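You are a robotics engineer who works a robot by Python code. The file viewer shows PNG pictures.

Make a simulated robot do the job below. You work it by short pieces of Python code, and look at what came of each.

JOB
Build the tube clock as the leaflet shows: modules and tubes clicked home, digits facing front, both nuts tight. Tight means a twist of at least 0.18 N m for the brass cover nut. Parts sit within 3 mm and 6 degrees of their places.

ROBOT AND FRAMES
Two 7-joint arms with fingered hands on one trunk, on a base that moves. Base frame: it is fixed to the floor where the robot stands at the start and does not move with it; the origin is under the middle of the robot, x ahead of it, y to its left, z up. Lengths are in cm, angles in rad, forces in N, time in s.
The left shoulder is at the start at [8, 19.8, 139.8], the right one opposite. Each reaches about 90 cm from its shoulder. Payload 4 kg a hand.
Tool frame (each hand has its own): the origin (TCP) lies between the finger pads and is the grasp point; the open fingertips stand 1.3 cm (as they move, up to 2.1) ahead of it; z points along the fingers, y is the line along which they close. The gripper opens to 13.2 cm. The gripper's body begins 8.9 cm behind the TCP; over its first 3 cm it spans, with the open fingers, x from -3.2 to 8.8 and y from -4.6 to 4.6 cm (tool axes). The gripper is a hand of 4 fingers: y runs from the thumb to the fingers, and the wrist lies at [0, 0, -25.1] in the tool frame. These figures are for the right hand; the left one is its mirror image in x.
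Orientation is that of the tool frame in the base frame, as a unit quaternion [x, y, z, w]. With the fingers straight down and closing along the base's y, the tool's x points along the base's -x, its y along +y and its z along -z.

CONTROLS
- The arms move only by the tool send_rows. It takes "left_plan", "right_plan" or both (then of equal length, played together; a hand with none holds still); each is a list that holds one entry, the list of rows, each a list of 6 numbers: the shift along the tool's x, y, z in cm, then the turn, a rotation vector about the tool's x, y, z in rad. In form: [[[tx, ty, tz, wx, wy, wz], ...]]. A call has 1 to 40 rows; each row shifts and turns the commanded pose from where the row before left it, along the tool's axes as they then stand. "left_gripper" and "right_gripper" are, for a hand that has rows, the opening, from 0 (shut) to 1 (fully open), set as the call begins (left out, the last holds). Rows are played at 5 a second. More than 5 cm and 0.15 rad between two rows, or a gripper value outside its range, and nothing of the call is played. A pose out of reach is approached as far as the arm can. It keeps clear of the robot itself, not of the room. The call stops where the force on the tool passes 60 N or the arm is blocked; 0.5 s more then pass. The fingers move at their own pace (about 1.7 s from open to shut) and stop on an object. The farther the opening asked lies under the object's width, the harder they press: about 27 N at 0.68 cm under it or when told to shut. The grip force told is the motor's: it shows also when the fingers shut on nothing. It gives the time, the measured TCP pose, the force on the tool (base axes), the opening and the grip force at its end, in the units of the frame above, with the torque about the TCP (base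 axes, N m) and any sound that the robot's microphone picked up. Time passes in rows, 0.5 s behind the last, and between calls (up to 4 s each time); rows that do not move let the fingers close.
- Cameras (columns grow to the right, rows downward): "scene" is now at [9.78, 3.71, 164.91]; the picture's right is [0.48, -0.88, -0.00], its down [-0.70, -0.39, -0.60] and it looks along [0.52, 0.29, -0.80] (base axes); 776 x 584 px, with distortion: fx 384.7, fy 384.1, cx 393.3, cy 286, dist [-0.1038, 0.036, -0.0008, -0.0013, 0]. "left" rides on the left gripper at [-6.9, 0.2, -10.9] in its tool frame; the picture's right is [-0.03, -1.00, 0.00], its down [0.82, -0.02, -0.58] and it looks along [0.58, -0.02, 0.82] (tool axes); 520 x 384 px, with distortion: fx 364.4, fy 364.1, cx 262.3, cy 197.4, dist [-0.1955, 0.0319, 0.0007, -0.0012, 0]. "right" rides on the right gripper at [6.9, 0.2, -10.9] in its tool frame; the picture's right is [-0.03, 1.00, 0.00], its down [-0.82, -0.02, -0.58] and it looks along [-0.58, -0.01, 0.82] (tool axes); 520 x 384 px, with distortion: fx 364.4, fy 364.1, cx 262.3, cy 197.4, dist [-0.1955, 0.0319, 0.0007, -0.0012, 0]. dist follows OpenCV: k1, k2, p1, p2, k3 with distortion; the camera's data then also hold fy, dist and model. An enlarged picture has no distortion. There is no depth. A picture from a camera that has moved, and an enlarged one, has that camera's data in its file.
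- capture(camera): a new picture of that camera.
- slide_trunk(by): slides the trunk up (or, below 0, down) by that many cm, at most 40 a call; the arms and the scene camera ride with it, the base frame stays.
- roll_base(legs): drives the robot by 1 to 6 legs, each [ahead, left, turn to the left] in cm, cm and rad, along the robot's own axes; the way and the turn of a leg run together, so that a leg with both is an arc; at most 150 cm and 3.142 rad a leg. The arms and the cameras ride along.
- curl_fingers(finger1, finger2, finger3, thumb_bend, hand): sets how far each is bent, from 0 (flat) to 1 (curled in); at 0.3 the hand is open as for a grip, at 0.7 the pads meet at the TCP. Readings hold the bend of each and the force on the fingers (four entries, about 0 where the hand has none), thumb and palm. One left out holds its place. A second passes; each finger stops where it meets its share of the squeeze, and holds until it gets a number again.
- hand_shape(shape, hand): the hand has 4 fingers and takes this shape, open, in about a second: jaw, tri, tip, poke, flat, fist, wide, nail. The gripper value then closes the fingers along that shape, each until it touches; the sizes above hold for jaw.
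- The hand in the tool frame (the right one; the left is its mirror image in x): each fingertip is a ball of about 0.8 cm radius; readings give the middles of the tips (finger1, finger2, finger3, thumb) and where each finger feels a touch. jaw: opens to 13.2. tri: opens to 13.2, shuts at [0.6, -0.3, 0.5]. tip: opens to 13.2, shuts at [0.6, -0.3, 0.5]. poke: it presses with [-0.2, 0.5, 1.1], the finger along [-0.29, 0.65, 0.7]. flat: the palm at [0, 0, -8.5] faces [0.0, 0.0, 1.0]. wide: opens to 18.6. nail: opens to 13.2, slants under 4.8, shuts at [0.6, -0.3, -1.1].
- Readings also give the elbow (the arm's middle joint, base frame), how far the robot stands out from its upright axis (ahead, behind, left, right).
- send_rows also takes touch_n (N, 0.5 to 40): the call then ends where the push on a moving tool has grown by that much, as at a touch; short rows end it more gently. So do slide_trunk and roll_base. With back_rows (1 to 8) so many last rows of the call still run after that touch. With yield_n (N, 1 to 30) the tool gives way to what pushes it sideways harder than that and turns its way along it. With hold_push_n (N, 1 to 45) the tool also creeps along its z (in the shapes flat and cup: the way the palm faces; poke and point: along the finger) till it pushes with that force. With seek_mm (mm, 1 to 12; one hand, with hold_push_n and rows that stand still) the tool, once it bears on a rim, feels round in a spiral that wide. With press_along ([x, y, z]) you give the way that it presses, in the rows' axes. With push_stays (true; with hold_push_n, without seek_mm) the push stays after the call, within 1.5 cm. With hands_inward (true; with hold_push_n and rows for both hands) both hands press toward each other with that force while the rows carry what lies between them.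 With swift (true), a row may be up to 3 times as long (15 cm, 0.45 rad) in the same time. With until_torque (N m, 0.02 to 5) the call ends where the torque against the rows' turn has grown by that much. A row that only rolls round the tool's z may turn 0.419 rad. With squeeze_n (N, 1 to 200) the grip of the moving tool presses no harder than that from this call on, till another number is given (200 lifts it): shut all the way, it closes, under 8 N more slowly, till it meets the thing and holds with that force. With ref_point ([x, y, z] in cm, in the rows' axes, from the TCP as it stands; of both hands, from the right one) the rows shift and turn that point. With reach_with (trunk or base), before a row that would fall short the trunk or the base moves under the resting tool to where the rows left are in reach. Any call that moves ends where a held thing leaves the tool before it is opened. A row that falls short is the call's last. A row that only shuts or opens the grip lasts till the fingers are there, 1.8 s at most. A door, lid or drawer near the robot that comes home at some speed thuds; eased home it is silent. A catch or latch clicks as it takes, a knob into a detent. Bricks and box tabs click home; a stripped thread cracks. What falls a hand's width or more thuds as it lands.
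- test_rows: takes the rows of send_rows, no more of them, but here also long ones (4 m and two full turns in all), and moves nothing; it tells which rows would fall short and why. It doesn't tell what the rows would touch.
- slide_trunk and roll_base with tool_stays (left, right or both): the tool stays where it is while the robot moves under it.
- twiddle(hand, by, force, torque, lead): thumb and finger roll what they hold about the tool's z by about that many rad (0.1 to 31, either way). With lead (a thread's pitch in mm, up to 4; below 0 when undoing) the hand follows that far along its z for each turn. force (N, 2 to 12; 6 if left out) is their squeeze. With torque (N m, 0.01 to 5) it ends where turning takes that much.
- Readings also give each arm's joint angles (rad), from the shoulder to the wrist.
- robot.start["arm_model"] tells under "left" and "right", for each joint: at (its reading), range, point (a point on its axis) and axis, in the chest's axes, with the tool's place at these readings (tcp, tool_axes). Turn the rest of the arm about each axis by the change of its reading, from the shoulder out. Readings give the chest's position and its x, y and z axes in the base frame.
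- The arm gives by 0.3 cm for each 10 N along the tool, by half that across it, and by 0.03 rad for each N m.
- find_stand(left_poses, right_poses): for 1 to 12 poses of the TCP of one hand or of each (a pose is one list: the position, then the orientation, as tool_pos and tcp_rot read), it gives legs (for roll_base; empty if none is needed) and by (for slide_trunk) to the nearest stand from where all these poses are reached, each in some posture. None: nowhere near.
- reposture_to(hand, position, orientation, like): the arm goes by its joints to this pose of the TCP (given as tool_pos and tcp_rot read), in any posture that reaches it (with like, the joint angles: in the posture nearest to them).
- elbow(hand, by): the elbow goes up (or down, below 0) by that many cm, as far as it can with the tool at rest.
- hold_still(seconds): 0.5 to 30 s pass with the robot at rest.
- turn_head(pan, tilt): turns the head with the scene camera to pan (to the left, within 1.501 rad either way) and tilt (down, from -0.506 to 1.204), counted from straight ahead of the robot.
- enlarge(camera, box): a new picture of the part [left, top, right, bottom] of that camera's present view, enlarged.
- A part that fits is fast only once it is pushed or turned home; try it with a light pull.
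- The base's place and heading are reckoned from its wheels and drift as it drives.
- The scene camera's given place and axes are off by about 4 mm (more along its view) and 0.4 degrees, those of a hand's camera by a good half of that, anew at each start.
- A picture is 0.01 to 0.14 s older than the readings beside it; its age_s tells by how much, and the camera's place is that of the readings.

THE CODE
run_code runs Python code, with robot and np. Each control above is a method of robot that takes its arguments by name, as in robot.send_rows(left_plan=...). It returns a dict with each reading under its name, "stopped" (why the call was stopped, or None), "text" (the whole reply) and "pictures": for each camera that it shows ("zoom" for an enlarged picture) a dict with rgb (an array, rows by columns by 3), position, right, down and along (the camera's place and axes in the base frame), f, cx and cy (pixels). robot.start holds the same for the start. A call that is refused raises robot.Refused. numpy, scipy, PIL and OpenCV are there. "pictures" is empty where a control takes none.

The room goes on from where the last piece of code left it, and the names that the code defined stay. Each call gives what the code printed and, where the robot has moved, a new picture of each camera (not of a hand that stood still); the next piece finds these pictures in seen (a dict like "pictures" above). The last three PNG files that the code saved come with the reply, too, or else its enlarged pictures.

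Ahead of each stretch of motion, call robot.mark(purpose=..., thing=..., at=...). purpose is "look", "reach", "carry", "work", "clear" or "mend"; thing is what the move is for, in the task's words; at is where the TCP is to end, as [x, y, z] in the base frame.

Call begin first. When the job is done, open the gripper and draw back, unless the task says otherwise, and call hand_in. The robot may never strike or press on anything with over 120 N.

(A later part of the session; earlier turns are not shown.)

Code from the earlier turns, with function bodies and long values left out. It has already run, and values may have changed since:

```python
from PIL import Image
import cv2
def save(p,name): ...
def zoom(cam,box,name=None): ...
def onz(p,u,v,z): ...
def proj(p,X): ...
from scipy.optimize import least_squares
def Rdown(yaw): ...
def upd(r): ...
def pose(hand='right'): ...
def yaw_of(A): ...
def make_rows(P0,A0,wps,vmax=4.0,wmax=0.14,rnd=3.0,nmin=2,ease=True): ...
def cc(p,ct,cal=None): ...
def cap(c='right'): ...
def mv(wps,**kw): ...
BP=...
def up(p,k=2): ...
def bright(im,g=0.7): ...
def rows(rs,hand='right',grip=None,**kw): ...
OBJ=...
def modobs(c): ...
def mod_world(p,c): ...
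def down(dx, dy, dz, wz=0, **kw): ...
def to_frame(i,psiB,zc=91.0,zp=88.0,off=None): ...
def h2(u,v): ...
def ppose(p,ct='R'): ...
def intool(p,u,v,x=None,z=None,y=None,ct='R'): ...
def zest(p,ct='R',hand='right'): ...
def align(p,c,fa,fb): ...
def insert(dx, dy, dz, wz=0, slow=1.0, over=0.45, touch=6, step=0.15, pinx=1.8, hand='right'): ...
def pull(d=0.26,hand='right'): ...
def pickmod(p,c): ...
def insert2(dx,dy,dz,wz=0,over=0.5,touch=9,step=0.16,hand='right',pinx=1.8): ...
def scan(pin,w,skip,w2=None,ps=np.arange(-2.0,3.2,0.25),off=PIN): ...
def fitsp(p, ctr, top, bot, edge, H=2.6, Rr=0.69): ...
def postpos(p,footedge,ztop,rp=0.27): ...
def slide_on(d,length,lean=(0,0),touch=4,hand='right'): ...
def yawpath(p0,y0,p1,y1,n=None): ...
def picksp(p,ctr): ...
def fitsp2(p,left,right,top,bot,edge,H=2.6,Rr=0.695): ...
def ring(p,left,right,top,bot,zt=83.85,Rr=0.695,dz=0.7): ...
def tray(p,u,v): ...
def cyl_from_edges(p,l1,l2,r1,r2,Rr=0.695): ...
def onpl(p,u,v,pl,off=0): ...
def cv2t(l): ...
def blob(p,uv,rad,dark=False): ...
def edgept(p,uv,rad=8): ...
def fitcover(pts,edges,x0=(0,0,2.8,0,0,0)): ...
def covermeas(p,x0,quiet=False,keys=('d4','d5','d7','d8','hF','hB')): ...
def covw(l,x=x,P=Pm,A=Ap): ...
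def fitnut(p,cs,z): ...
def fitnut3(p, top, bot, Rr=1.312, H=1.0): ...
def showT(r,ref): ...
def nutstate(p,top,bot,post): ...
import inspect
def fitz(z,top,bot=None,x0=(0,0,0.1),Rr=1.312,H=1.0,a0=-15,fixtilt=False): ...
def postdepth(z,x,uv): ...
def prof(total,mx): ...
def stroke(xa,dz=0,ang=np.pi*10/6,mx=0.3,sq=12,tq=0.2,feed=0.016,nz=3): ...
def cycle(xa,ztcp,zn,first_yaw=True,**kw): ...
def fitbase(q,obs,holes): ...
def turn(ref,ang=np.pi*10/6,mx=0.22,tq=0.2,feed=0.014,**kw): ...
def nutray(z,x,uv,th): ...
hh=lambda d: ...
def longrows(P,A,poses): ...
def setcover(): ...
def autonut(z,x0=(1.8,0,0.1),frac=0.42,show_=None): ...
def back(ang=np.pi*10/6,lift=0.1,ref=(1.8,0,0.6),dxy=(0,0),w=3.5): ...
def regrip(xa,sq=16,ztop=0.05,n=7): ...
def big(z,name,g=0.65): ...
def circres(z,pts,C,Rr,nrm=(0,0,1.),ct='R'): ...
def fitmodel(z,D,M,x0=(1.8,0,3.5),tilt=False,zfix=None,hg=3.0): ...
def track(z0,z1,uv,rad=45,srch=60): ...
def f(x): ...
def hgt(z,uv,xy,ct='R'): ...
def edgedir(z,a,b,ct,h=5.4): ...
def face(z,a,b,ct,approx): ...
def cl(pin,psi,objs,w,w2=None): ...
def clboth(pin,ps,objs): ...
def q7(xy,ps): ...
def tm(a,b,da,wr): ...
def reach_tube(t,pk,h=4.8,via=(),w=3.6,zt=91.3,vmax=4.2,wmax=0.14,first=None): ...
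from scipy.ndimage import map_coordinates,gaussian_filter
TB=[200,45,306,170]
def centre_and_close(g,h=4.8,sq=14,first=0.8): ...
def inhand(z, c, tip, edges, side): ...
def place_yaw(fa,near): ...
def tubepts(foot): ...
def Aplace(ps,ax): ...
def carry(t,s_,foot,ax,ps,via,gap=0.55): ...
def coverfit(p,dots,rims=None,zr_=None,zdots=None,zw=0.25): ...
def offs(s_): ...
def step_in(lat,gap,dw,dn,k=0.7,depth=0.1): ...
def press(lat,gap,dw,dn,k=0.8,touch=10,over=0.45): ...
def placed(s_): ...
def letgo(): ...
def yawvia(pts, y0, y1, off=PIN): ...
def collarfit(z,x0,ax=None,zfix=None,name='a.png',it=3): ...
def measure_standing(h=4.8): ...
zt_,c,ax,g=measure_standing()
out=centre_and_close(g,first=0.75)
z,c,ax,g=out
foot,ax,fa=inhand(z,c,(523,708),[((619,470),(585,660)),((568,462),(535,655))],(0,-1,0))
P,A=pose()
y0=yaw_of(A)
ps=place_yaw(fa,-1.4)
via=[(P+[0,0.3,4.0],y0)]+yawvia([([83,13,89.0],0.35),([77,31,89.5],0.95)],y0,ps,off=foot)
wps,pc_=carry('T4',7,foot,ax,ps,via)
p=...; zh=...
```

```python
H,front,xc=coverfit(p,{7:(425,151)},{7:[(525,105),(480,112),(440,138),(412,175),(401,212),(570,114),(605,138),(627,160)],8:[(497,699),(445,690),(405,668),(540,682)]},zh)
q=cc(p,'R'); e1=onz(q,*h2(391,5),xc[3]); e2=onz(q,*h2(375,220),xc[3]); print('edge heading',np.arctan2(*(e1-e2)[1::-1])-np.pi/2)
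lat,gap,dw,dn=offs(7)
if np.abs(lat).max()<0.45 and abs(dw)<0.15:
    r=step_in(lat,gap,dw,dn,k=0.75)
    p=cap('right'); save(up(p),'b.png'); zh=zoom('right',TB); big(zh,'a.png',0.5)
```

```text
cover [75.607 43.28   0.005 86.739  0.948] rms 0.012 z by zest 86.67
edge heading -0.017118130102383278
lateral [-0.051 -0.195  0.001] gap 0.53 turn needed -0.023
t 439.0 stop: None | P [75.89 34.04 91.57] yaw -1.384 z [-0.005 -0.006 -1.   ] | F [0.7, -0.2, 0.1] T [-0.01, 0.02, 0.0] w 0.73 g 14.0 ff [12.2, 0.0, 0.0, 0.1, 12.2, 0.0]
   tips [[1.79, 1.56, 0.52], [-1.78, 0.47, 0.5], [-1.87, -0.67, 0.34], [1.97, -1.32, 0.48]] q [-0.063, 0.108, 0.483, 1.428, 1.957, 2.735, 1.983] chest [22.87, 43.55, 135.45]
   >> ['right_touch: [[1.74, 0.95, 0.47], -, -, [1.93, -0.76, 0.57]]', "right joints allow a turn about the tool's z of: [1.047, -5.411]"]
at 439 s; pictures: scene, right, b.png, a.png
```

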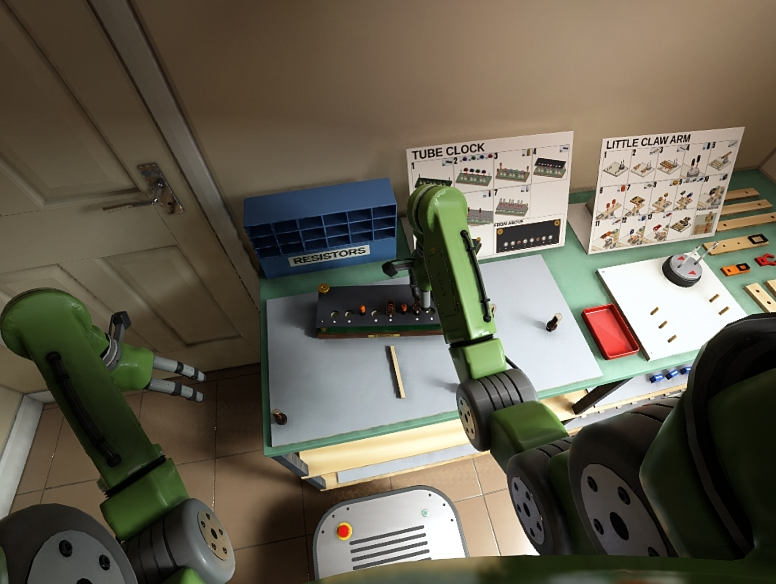

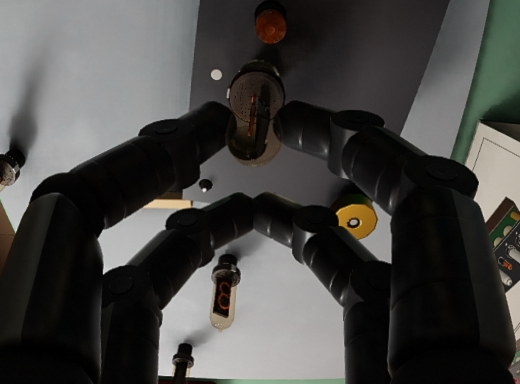

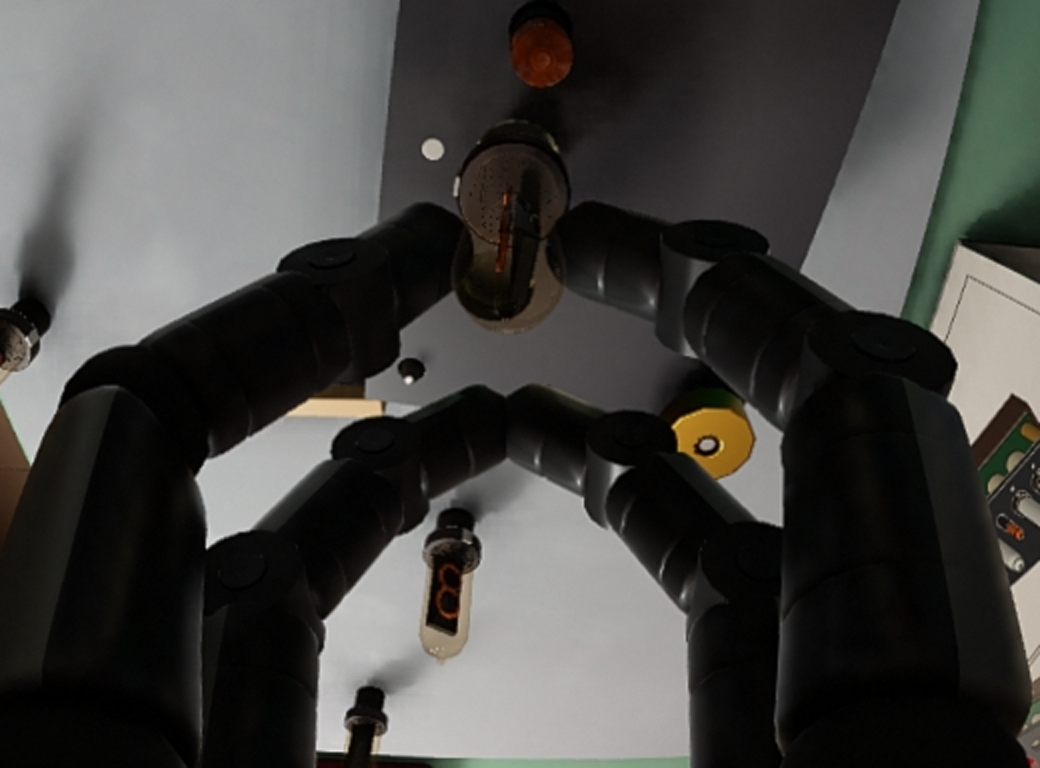

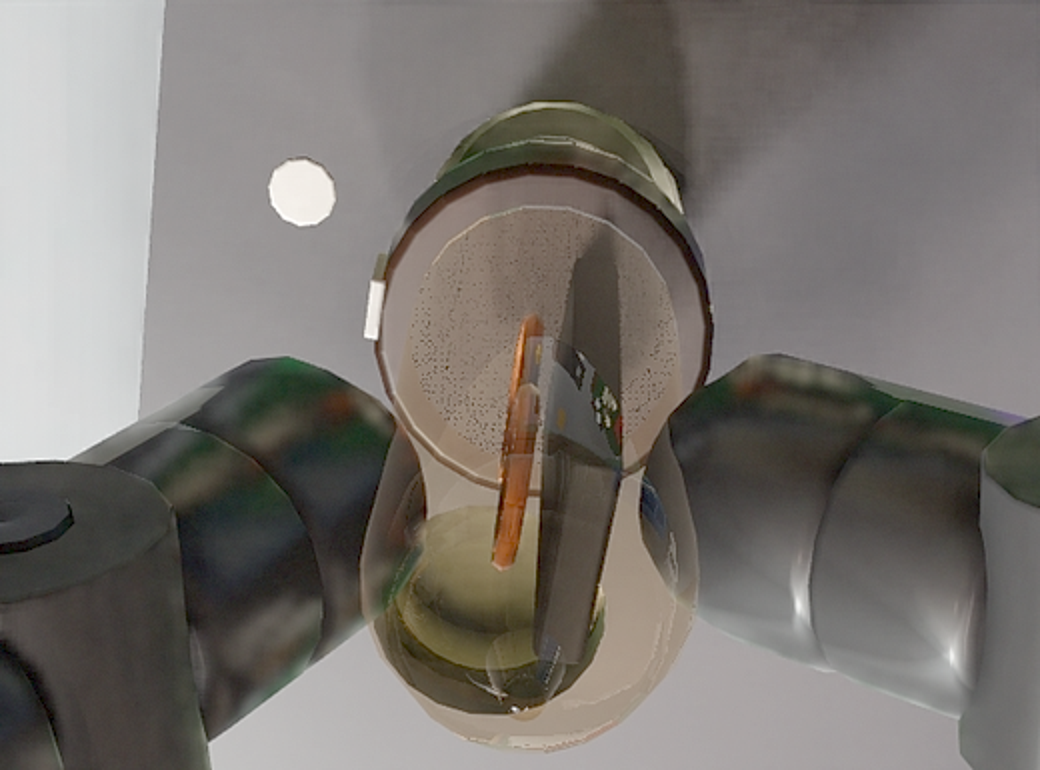

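```python
src=inspect.getsource(coverfit).replace("(x[2]-BP['th'])*1.0","(x[2]-BP['th'])*15"); exec(src)
q=cc(p,'R'); e1=onz(q,*h2(400,5),86.66); e2=onz(q,*h2(379,215),86.66); print('edge heading',np.arctan2(*(e1-e2)[1::-1])-np.pi/2)
H,front,xc=coverfit(p,{7:(432,149)},{7:[(548,101),(500,112),(462,140),(437,178),(600,110),(640,135),(668,172),(683,212)]},zh)
lat,gap,dw,dn=offs(7)
if np.abs(lat).max()<0.25 and abs(dw)<0.06:
    robot.mark(purpose='work',thing='digit tube',at=[75.95,34.1,90.35])
    r=press(lat,gap,dw,dn)
    p=cap('right'); save(up(p),'b.png'); zh=zoom('right',TB); big(zh,'a.png',0.5); print(zest(p))
```

```text
edge heading -0.018648058149204783
cover [75.792 43.299 -0.019 86.77   0.965] rms 0.006 z by zest 86.68
lateral [ 0.132  0.059 -0.001] gap -0.24 turn needed 0.021
t 442.0 stop: None | P [75.85 34.09 90.37] yaw -1.397 z [-0.003 -0.003 -1.   ] | F [-1.7, -1.5, 7.8] T [0.14, 0.06, 0.02] w 0.76 g 13.6 ff [13.5, 0.0, 0.0, 0.1, 15.1, 0.1]
   tips [[1.84, 1.44, 0.44], [-1.78, 0.47, 0.5], [-1.87, -0.67, 0.34], [1.97, -1.32, 0.48]] q [-0.063, 0.138, 0.401, 1.456, 2.03, 2.655, 2.068] chest [22.85, 43.51, 135.47]
   >> ['right_touch: [[1.86, 1.0, 0.46], -, -, [1.84, -0.84, 0.46]]', "right joints allow a turn about the tool's z of: [1.047, -5.411]", 'heard: snap']
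90.3747493239137
at 442 s; pictures: scene, right, b.png, a.png
```

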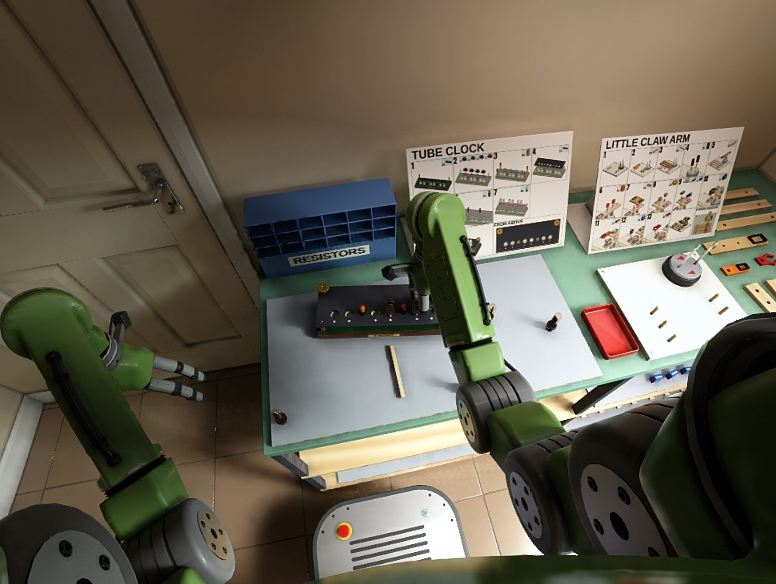

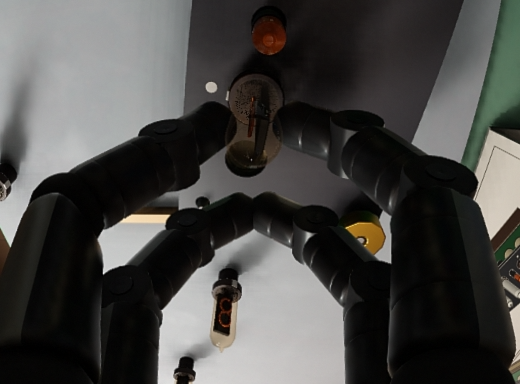

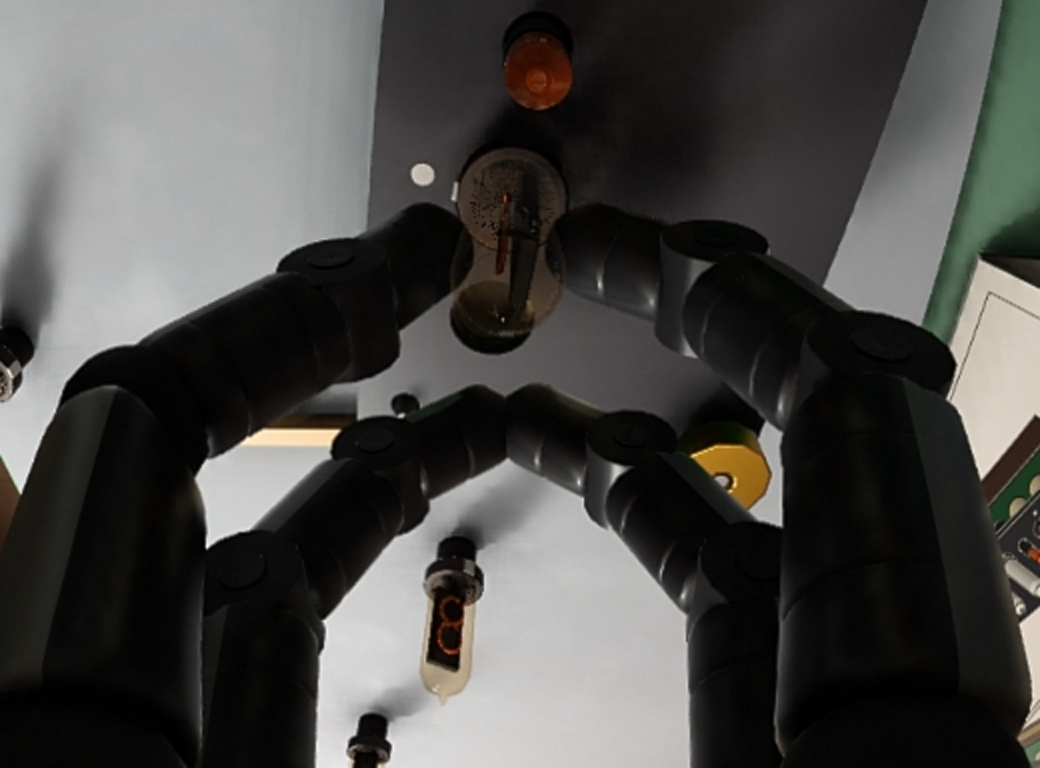

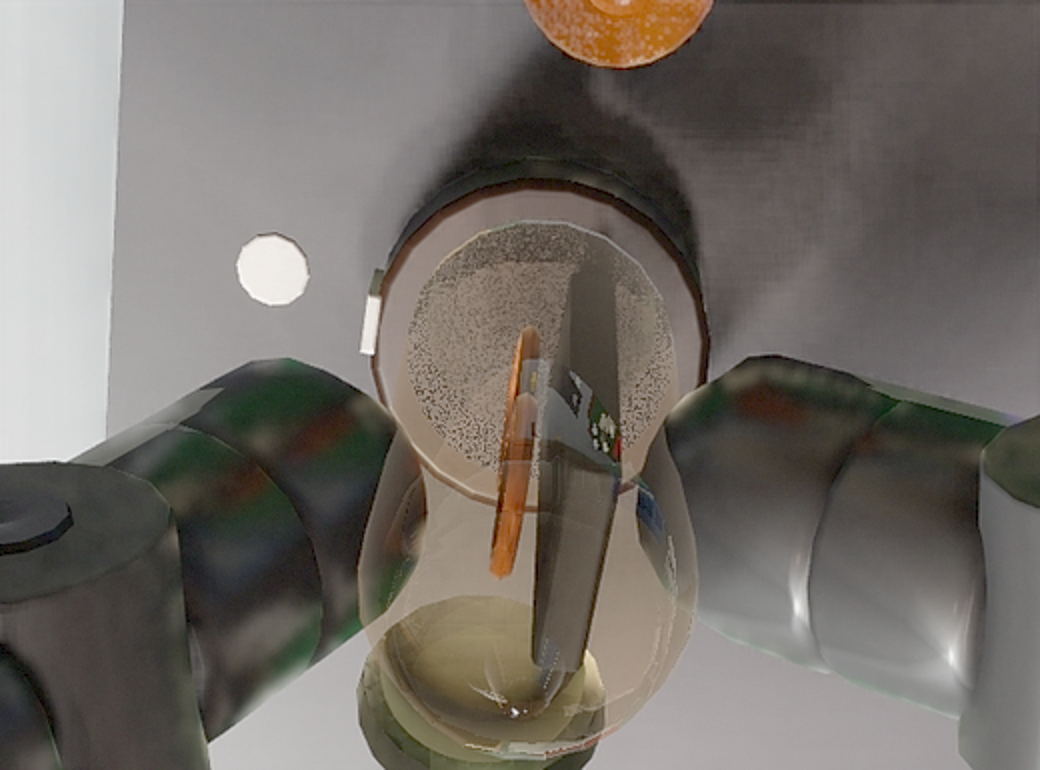

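```python
def check_pull():
    r=pull(0.64); return r['right_mean force'][2]<-1.2
def fetch(t,pk,via,h=4.8,wmax=0.2,zt=91.3):
    wps,pc_=reach_tube(t,pk,via=via,h=h,zt=zt)
    if pc_[0][0]<0.45: print('NOT CLEAR'); return None
    P,A=pose(); rs,_=make_rows(P,A,[(p_,Rdown(a)) for p_,a in wps],vmax=3.2,wmax=wmax,rnd=2.0)
    tt=robot.test_rows(right_plan=[rs])['text']; print(len(rs),tt[:200])
    if not tt.startswith('every row'): return None
    robot.mark(purpose='reach',thing='digit tube',at=[float(v) for v in wps[-1][0]])
    r=rows(rs,grip=3.6,swift=bool(wmax>0.145)); return measure_standing(h)
if check_pull():
    placed(7); r=letgo(); P,A=pose(); y0=yaw_of(A); pk=0.24
    via=yawvia([([75.5,34,94.7],0.02),([74,20,93.5],0.5),([72.6,7,92.3],0.93)],y0,pk)
    out=fetch('T5',pk,via,wmax=0.14)
```

```text
t 443.0 stop: None | P [75.79 33.94 90.49] yaw -1.399 z [-0.006 -0.008 -1.   ] | F [1.0, -1.6, -4.4] T [-0.09, 0.02, 0.02] w 0.72 g 14.0 ff [11.9, 0.0, 0.0, 0.0, 12.1, 0.1]
   tips [[1.68, 1.53, 0.52], [-1.78, 0.47, 0.5], [-1.87, -0.67, 0.34], [1.97, -1.32, 0.48]] q [-0.066, 0.129, 0.419, 1.452, 2.005, 2.677, 2.051] chest [23.0, 43.46, 135.45]
   >> ['right_touch: [[1.79, 1.03, 0.47], -, -, [1.88, -0.8, 0.48]]', "right joints allow a turn about the tool's z of: [1.047, -5.411]"]
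PULL [0.78, -1.97, -3.32]
t 446.4 stop: None | P [75.87 34.23 93.68] yaw -1.399 z [-0.004 -0.007 -1.   ] | F [0.2, 0.3, 0.3] T [0.03, -0.02, -0.02] w 3.22 g 0.0 ff [0.0, 0.0, 0.0, 0.0, 0.0, 0.0]
   tips [[1.78, 2.38, 0.58], [-1.83, 2.34, 0.47], [-1.72, -2.4, 0.48], [1.92, -2.39, 0.52]] q [-0.07, 0.063, 0.614, 1.358, 1.911, 2.786, 1.957] chest [23.05, 43.53, 135.86]
   >> ["right joints allow a turn about the tool's z of: [1.047, -5.411]"]
[(0.75, 'T5'), (1.61, 'tube7'), (1.62, 'tip7'), (4.12, 'T3')] ('every row is in reach', 16)
16 every row is in reach
right fingertips at the last pose, as now bent (base frame): [[71.7, 6.7, 85.7], [75.2, 7.6, 85.7], [76.3, 2.9, 85.7], [72.7, 2.1, 85.6]]
t 450.0 stop: None | P [73.9   4.92 86.12] yaw 0.239 z [-0.     0.004 -1.   ] | F [-0.3, -0.1, 1.0] T [0.0, -0.02, -0.01] w 3.56 g 0.1 ff [0.0, 0.1, 0.0, 0.0, 0.0, 0.0]
   tips [[1.74, 2.67, 0.51], [-1.8, 2.66, 0.5], [-1.83, -2.55, 0.54], [1.94, -2.62, 0.48]] q [0.613, 0.012, 0.754, 0.988, 2.377, 2.185, 0.099] chest [22.84, 43.39, 135.85]
   >> ["right joints allow a turn about the tool's z of: [2.967, -3.316]"]
collar top [ 1.58  -0.047  3.099] med res px 0.30
collar top [ 1.586 -0.046  3.083] med res px 0.35
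grip pt [ 1.584 -0.037  0.323]
at 450 s; pictures: scene, right, a.png
```

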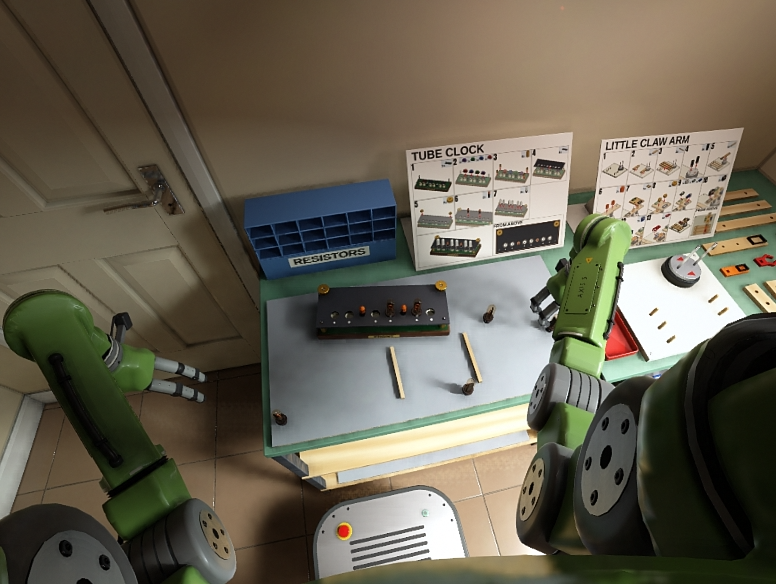

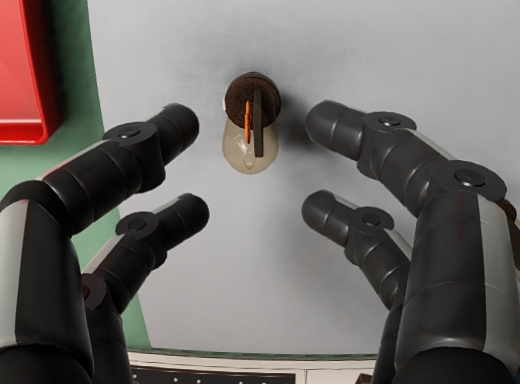

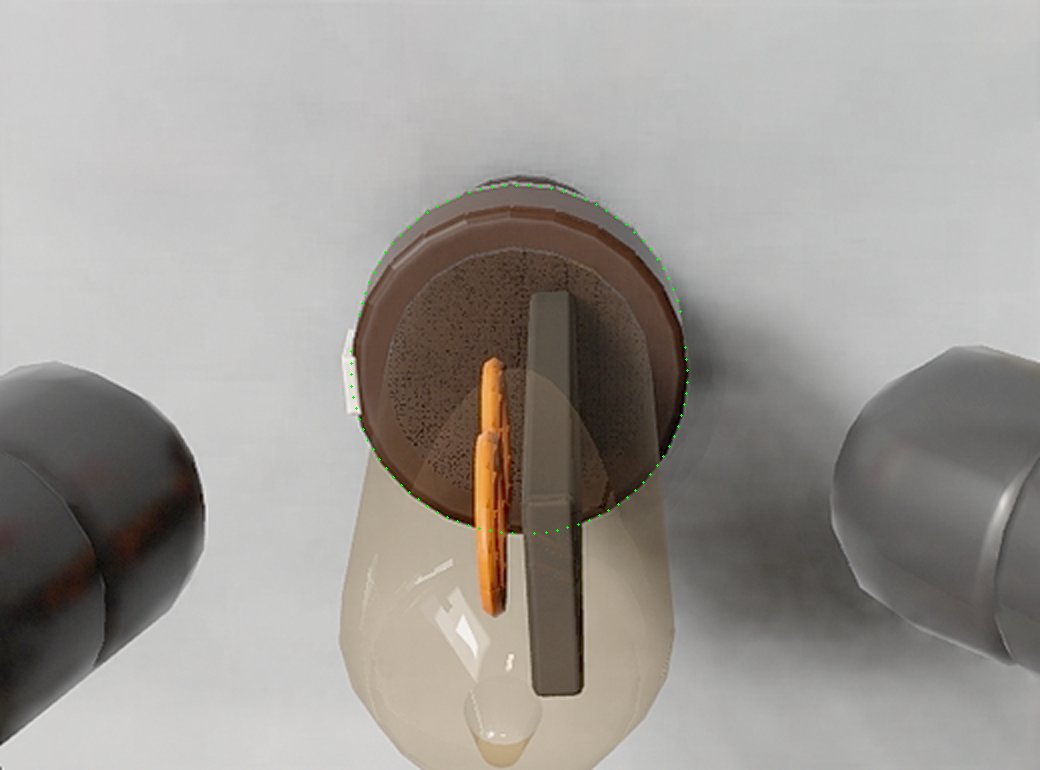

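```python
out=centre_and_close(out[3],first=0.85)
```

```text
t 450.8 stop: None | P [74.27  4.82 86.35] yaw 0.239 z [-0.     0.002 -1.   ] | F [0.8, -0.4, -0.4] T [0.04, -0.02, 0.02] w 2.76 g 0.1 ff [0.1, 0.1, 0.0, 0.0, 0.0, 0.0]
   tips [[1.86, 2.07, 0.44], [-1.8, 1.99, 0.47], [-1.81, -1.94, 0.39], [1.84, -1.98, 0.53]] q [0.611, 0.024, 0.75, 0.979, 2.377, 2.185, 0.103] chest [22.86, 43.38, 135.85]
   >> ["right joints allow a turn about the tool's z of: [2.967, -3.316]"]
collar top [1.872 0.071 3.226] med res px 0.23
collar top [1.859 0.07  3.259] med res px 0.24
grip pt [1.857 0.079 0.499]
t 451.5 stop: None | P [74.23  4.78 86.51] yaw 0.239 z [-0.     0.002 -1.   ] | F [0.6, 0.7, -0.4] T [0.01, 0.03, 0.01] w 2.66 g 0.1 ff [0.1, 0.0, 0.0, 0.0, 0.0, 0.0]
   tips [[1.85, 2.19, 0.52], [-1.77, 2.07, 0.53], [-1.86, -2.09, 0.58], [1.85, -2.21, 0.63]] q [0.609, 0.019, 0.752, 0.983, 2.375, 2.187, 0.101] chest [22.85, 43.39, 135.85]
   >> ["right joints allow a turn about the tool's z of: [2.967, -3.316]"]
collar top [ 1.779 -0.033  3.23 ] med res px 0.24
collar top [ 1.755 -0.034  3.292] med res px 0.40
grip pt [ 1.756 -0.025  0.532]
t 453.5 stop: None | P [74.26  4.74 86.5 ] yaw 0.239 z [-0.     0.002 -1.   ] | F [0.8, -0.5, 0.6] T [0.0, -0.01, -0.01] w 0.87 g 6.1 ff [5.2, 0.0, 0.1, 0.0, 5.1, 0.0]
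   tips [[1.78, 1.51, 0.52], [-1.75, 0.5, 0.45], [-1.84, -0.7, 0.58], [1.89, -1.33, 0.52]] q [0.611, 0.021, 0.752, 0.981, 2.375, 2.187, 0.101] chest [22.87, 43.38, 135.85]
   >> ['right_touch: [[1.88, 1.01, 0.52], -, -, [1.81, -0.78, 0.56]]', "right joints allow a turn about the tool's z of: [2.967, -3.316]"]
t 454.4 stop: None | P [74.26  4.74 86.5 ] yaw 0.239 z [-0.     0.002 -1.   ] | F [0.5, 0.7, 0.3] T [0.03, -0.03, 0.0] w 0.89 g 13.7 ff [11.6, 0.0, 0.0, 0.0, 11.6, 0.1]
   tips [[1.78, 1.51, 0.52], [-1.79, 0.38, 0.38], [-1.81, -0.66, 0.37], [1.94, -1.28, 0.5]] q [0.611, 0.021, 0.752, 0.981, 2.375, 2.187, 0.101] chest [22.86, 43.38, 135.85]
   >> ['right_touch: [[1.81, 1.0, 0.54], -, -, [1.84, -0.81, 0.49]]', "right joints allow a turn about the tool's z of: [2.967, -3.316]"]
collar top [1.821 0.055 3.143] med res px 0.22
collar top [1.732 0.041 3.349] med res px 1.32
grip pt [1.733 0.05  0.589]
at 454 s; pictures: scene, right, a.png
```

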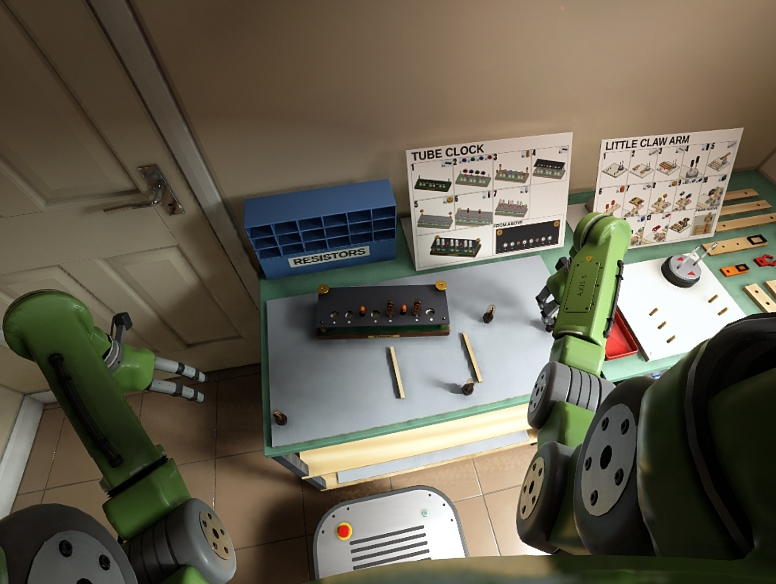

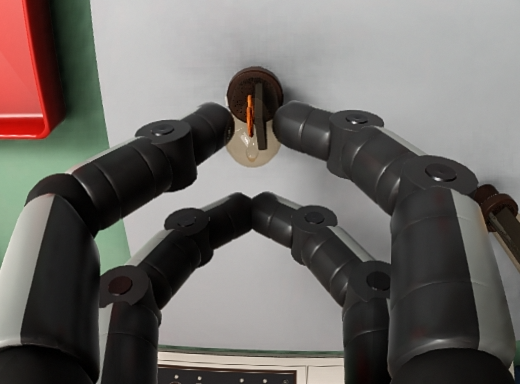

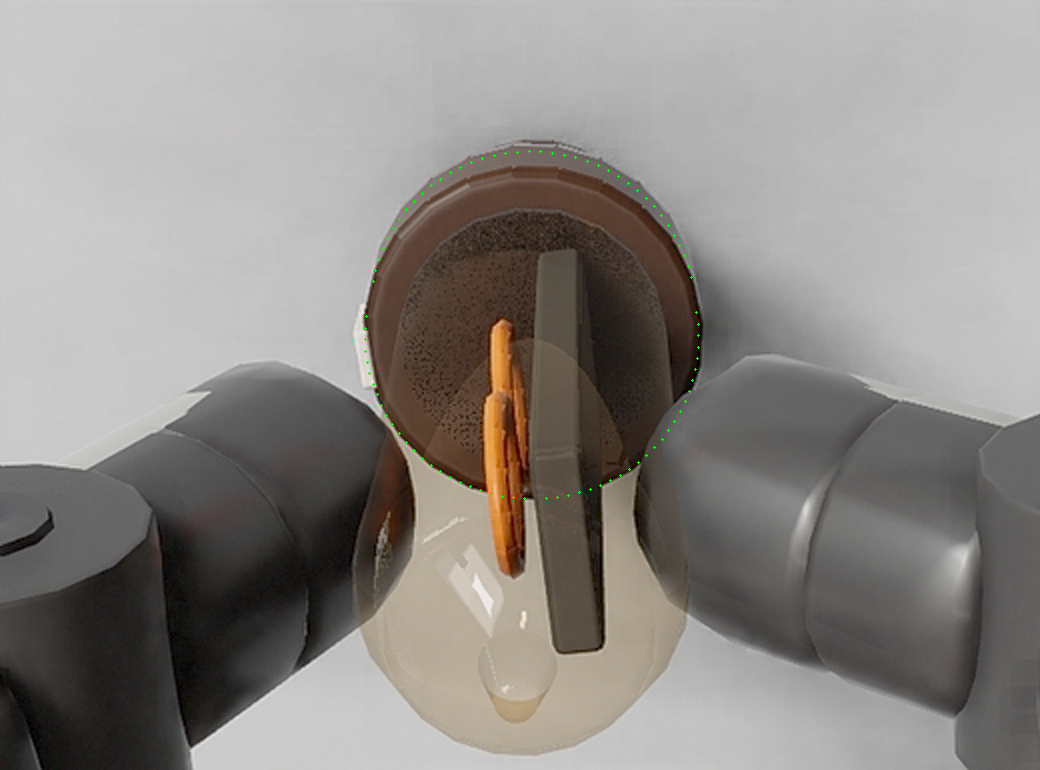

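```python
def measure_standing(h=4.8):
    z=zoom('right',TB); zc=zest(z)-81.07-2.04
    c,ax=collarfit(z,[1.8,0,zc],name=None)
    if abs(c[2]-zc)<0.28: c,ax=collarfit(z,c)
    else: c,ax=collarfit(z,[c[0],c[1],zc],zfix=zc); print('BY HEIGHT')
    g=c+ax*(h-2.04); print('grip pt',g); return z,c,ax,g
z,c,ax,g=measure_standing()
foot,ax,fa=inhand(z,c,(515,709),[((531,455),(554,650)),((579,452),(603,648))],(0,-1,0))
P,A=pose(); y0=yaw_of(A); ps=place_yaw(fa,-1.6); print('place yaw',ps)
via=[(P+[-0.1,0.3,4.0],y0-0.05)]+yawvia([([71.3,14,88.8],0.4),([74.5,28,89.3],0.93)],y0,ps,off=foot)
wps,pc_=carry('T5',8,foot,ax,ps,via)
if pc_[0][0]>0.45:
    del OBJ['T5']
    robot.mark(purpose='carry',thing='digit tube',at=[float(v) for v in wps[-1][0]-[0,0,2.05]])
    r=mv(wps,vmax=3.5,rnd=2.0)
    p=cap('right'); save(up(p),'b.png'); zh=zoom('right',TB); big(zh,'a.png',0.5)
```

```text
collar top [1.821 0.055 3.141] med res px 0.25
collar top [1.825 0.055 3.136] med res px 0.31
grip pt [1.826 0.065 0.376]
axis [-0.002  0.001 -1.   ] foot [1.83  0.053 5.176] grip [1.82  0.059 0.5  ] facing in tool [-1.641 -1.658] edge len 1.18
place yaw -1.6689029582730348
[(0.55, 'cov-1_-10'), (0.55, 'cov-1_-12'), (0.55, 'cov2_-10'), (1.05, 'tube7')] ('every row is in reach', 17)
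t 458.4 stop: None | P [75.12 30.94 92.37] yaw -1.667 z [ 0.  0. -1.] | F [-0.8, 0.2, 0.9] T [-0.01, -0.01, 0.0] w 0.89 g 14.5 ff [11.4, 0.1, 0.0, 0.0, 11.4, 0.1]
   tips [[1.78, 1.51, 0.52], [-1.79, 0.38, 0.38], [-1.81, -0.66, 0.37], [1.94, -1.28, 0.5]] q [0.007, 0.049, 0.541, 1.463, 1.888, 2.815, 2.126] chest [22.9, 43.48, 135.35]
   >> ['right_touch: [[1.89, 0.96, 0.46], -, -, [1.86, -0.83, 0.36]]', "right joints allow a turn about the tool's z of: [0.873, -5.585]"]
at 458 s; pictures: scene, right, b.png, a.png
```

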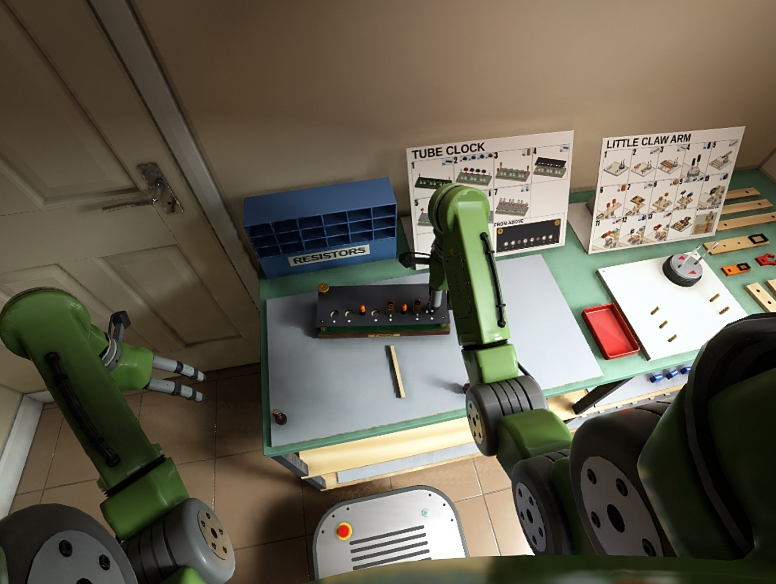

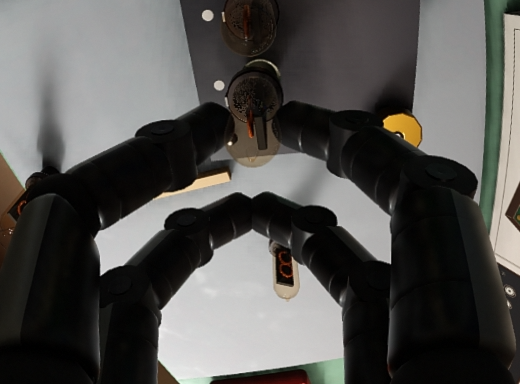

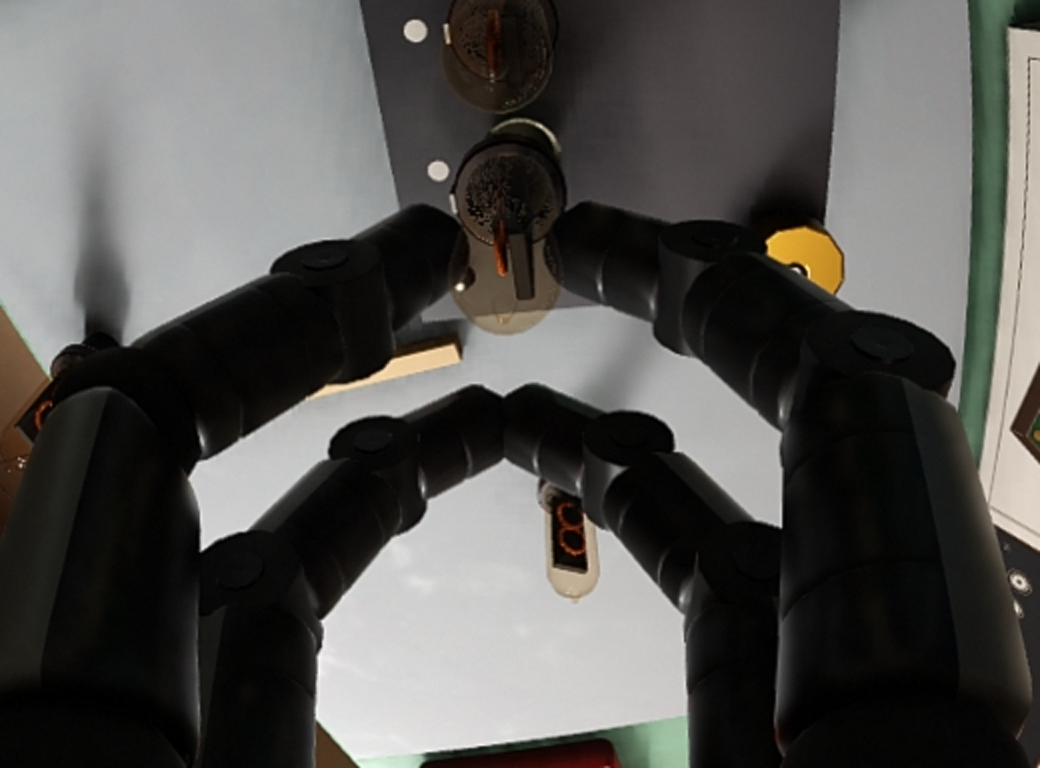

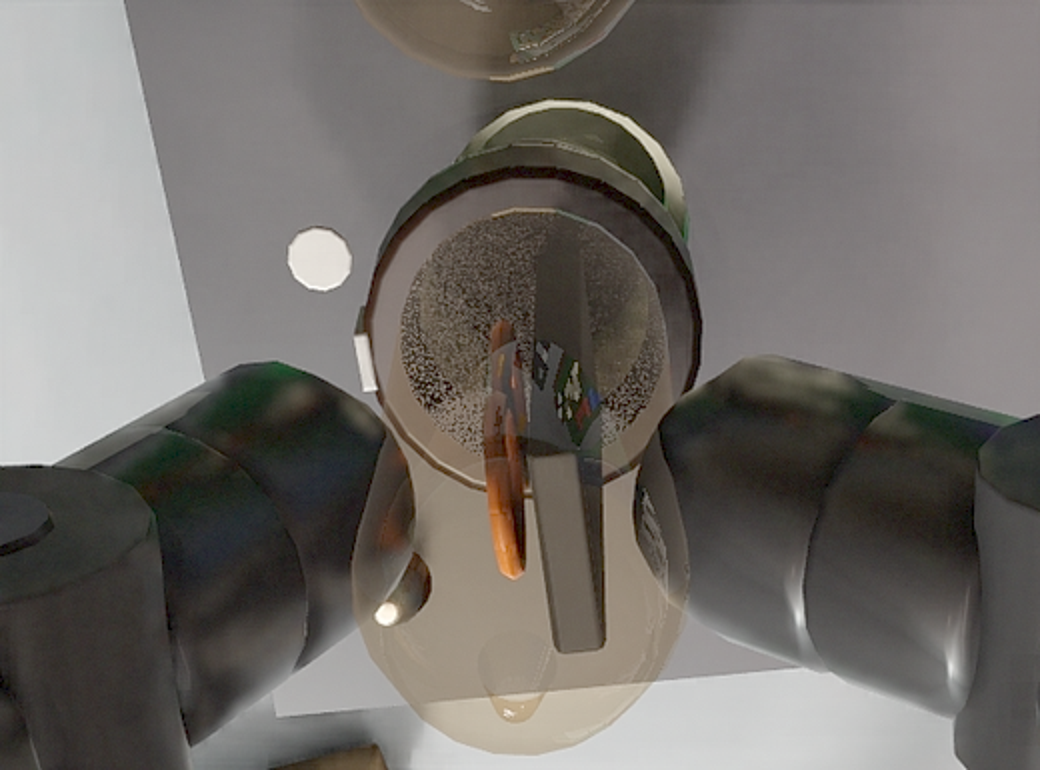

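```python
zt7=zoom('right',[195,0,300,62]); big(zt7,'t.png',0.5)
H,front,xc=coverfit(p,{7:(415,31),8:(438,171)},{8:[(560,99),(515,106),(480,130),(458,158),(605,110),(645,133),(672,168),(688,210)]},zh)
lat,gap,dw,dn=offs(8)
if np.abs(lat).max()<0.45 and abs(dw)<0.15:
    r=step_in(lat,gap,dw,dn,k=0.75)
    p=cap('right'); save(up(p),'b.png'); zh=zoom('right',TB); big(zh,'a.png',0.5)
```

```text
cover [75.839 43.243 -0.019 86.725  0.98 ] rms 0.012 z by zest 86.72
lateral [-0.043  0.162  0.   ] gap 0.48 turn needed 0.003
t 459.4 stop: None | P [75.28 30.94 91.82] yaw -1.677 z [ 0.  0. -1.] | F [-0.1, -0.6, -1.2] T [0.01, 0.03, -0.01] w 0.89 g 13.7 ff [11.5, 0.0, 0.1, 0.0, 11.5, 0.1]
   tips [[1.78, 1.51, 0.52], [-1.79, 0.38, 0.38], [-1.81, -0.66, 0.37], [1.94, -1.28, 0.5]] q [0.009, 0.056, 0.518, 1.45, 1.965, 2.731, 2.21] chest [22.91, 43.58, 135.71]
   >> ['right_touch: [[1.88, 1.0, 0.48], -, -, [1.78, -0.83, 0.42]]', "right joints allow a turn about the tool's z of: [0.873, -5.585]"]
at 459 s; pictures: scene, right, t.png, b.png, a.png
```

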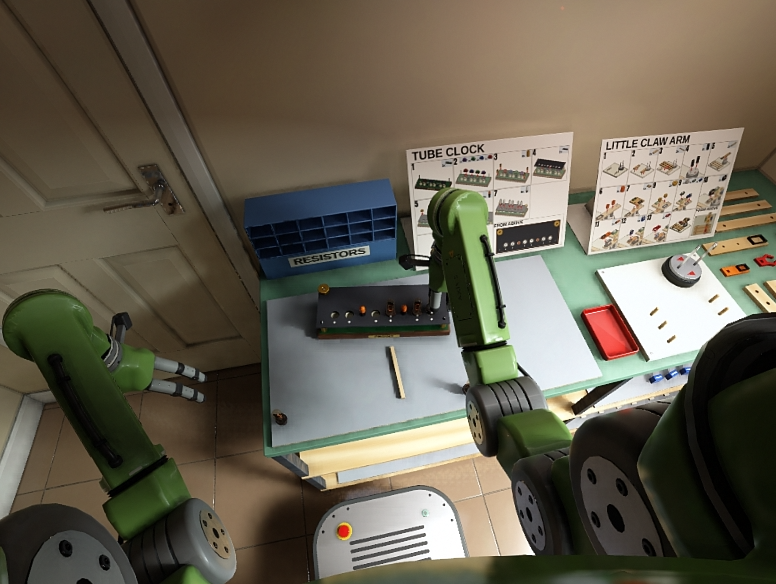

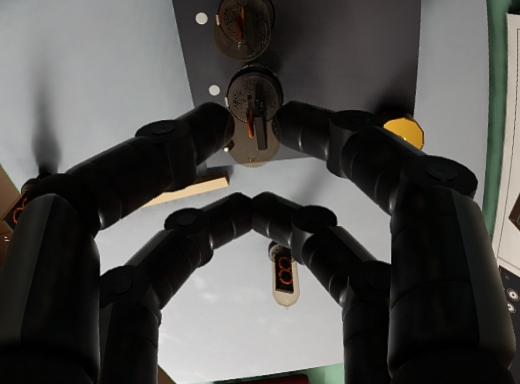

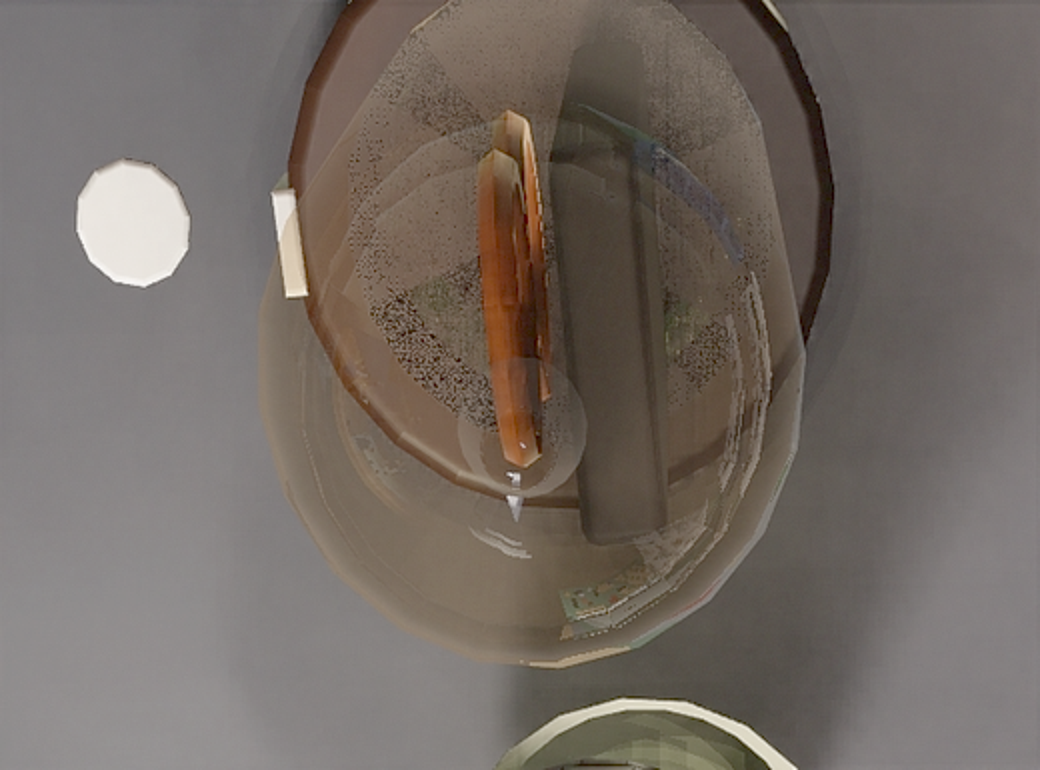

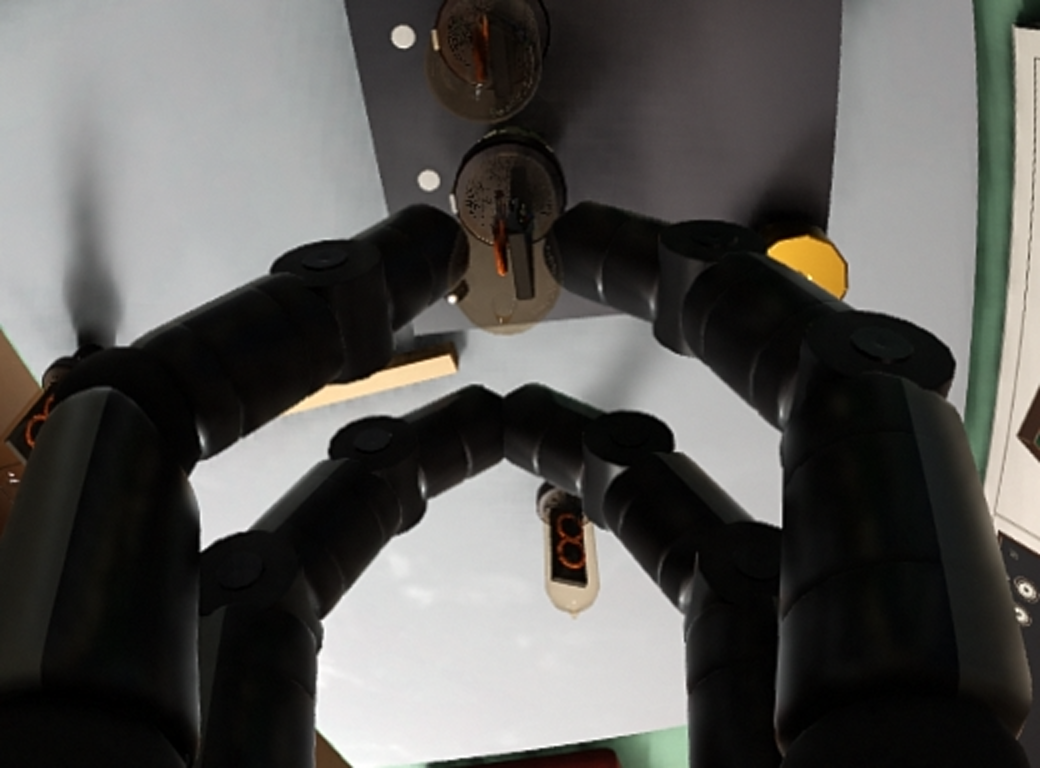

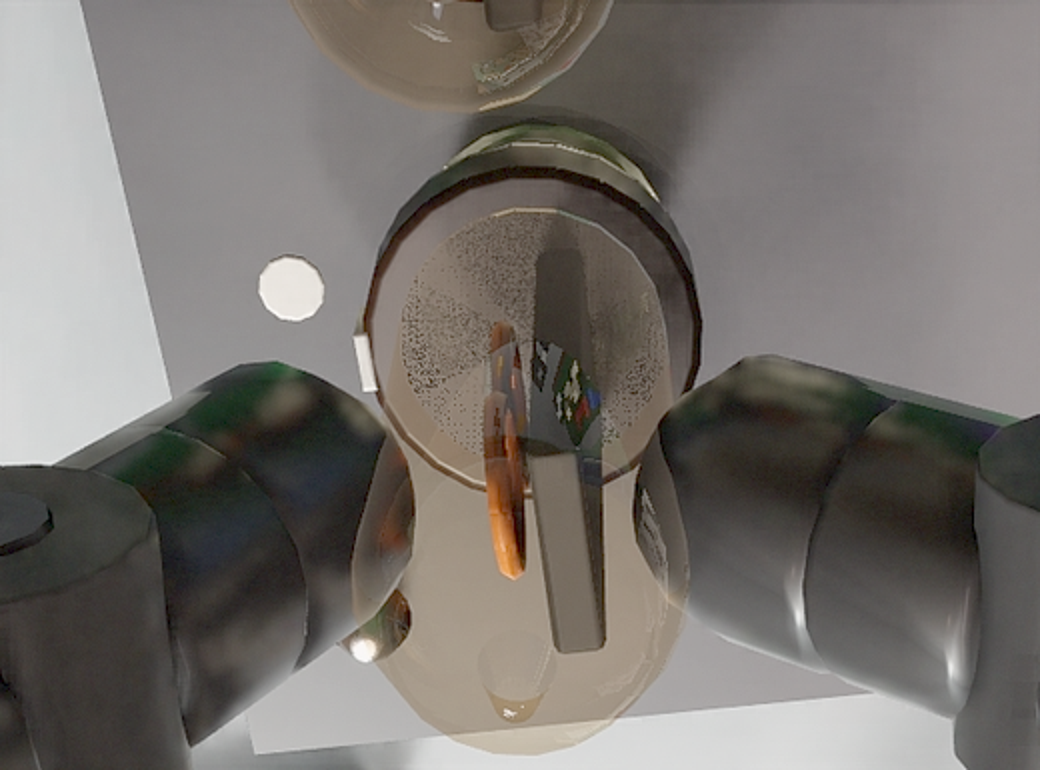

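```python
def seated_facing(z,edges,s_):
    q=cc(z,'R'); out=[]
    for a,b in edges:
        e=onz(q,*h2(*b),90.5)-onz(q,*h2(*a),90.5); t=np.arctan2(e[1],e[0]); out.append(np.degrees((t-BP['th'])%np.pi-np.pi/2))
    print('tube',s_,'facing error deg',np.round(out,1))
seated_facing(zt7,[((552,160),(581,535)),((632,150),(667,520))],7)
H,front,xc=coverfit(p,{7:(402,37),8:(428,180)},{8:[(535,122),(490,132),(450,160),(585,132),(625,158),(655,195)]},zh)
lat,gap,dw,dn=offs(8)
if np.abs(lat).max()<0.25 and abs(dw)<0.06:
    robot.mark(purpose='work',thing='digit tube',at=[75.35,30.95,90.35])
    r=press(lat,gap,dw,dn)
    zh=zoom('right',TB); big(zh,'a.png',0.5); print(zest(zh))
```

```text
tube 7 facing error deg [-2.1 -0.2]
cover [75.792 43.338 -0.019 86.685  0.981] rms 0.010 z by zest 86.70
lateral [-0.065 -0.004  0.   ] gap -0.07 turn needed -0.007
t 462.8 stop: stopped in row 14 (right hand): the force on the tool changed by as much as was asked; the commanded pose now lies on the row's line, as far along as the tool got | P [75.39 30.99 90.53] yaw -1.668 z [ 0.  0. -1.] | F [-1.4, -1.1, 2.6] T [0.07, 0.0, 0.04] w 0.9 g 13.2 ff [11.9, 0.0, 0.0, 0.1, 12.9, 0.0]
   tips [[1.82, 1.45, 0.48], [-1.79, 0.38, 0.38], [-1.81, -0.66, 0.37], [1.8, -1.38, 0.55]] q [0.01, 0.086, 0.442, 1.47, 2.033, 2.656, 2.264] chest [22.86, 43.47, 135.66]
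   >> ['right_touch: [[1.89, 0.85, 0.5], -, -, [1.81, -0.79, 0.53]]', "right joints allow a turn about the tool's z of: [0.873, -5.585]", 'heard: snap', "stopped in row 14 (right hand): the force on the tool changed by as much as was asked; the commanded pose now lies on the row's line, as far along as the tool got"]
90.46483405075303
at 463 s; pictures: scene, right, a.png
```

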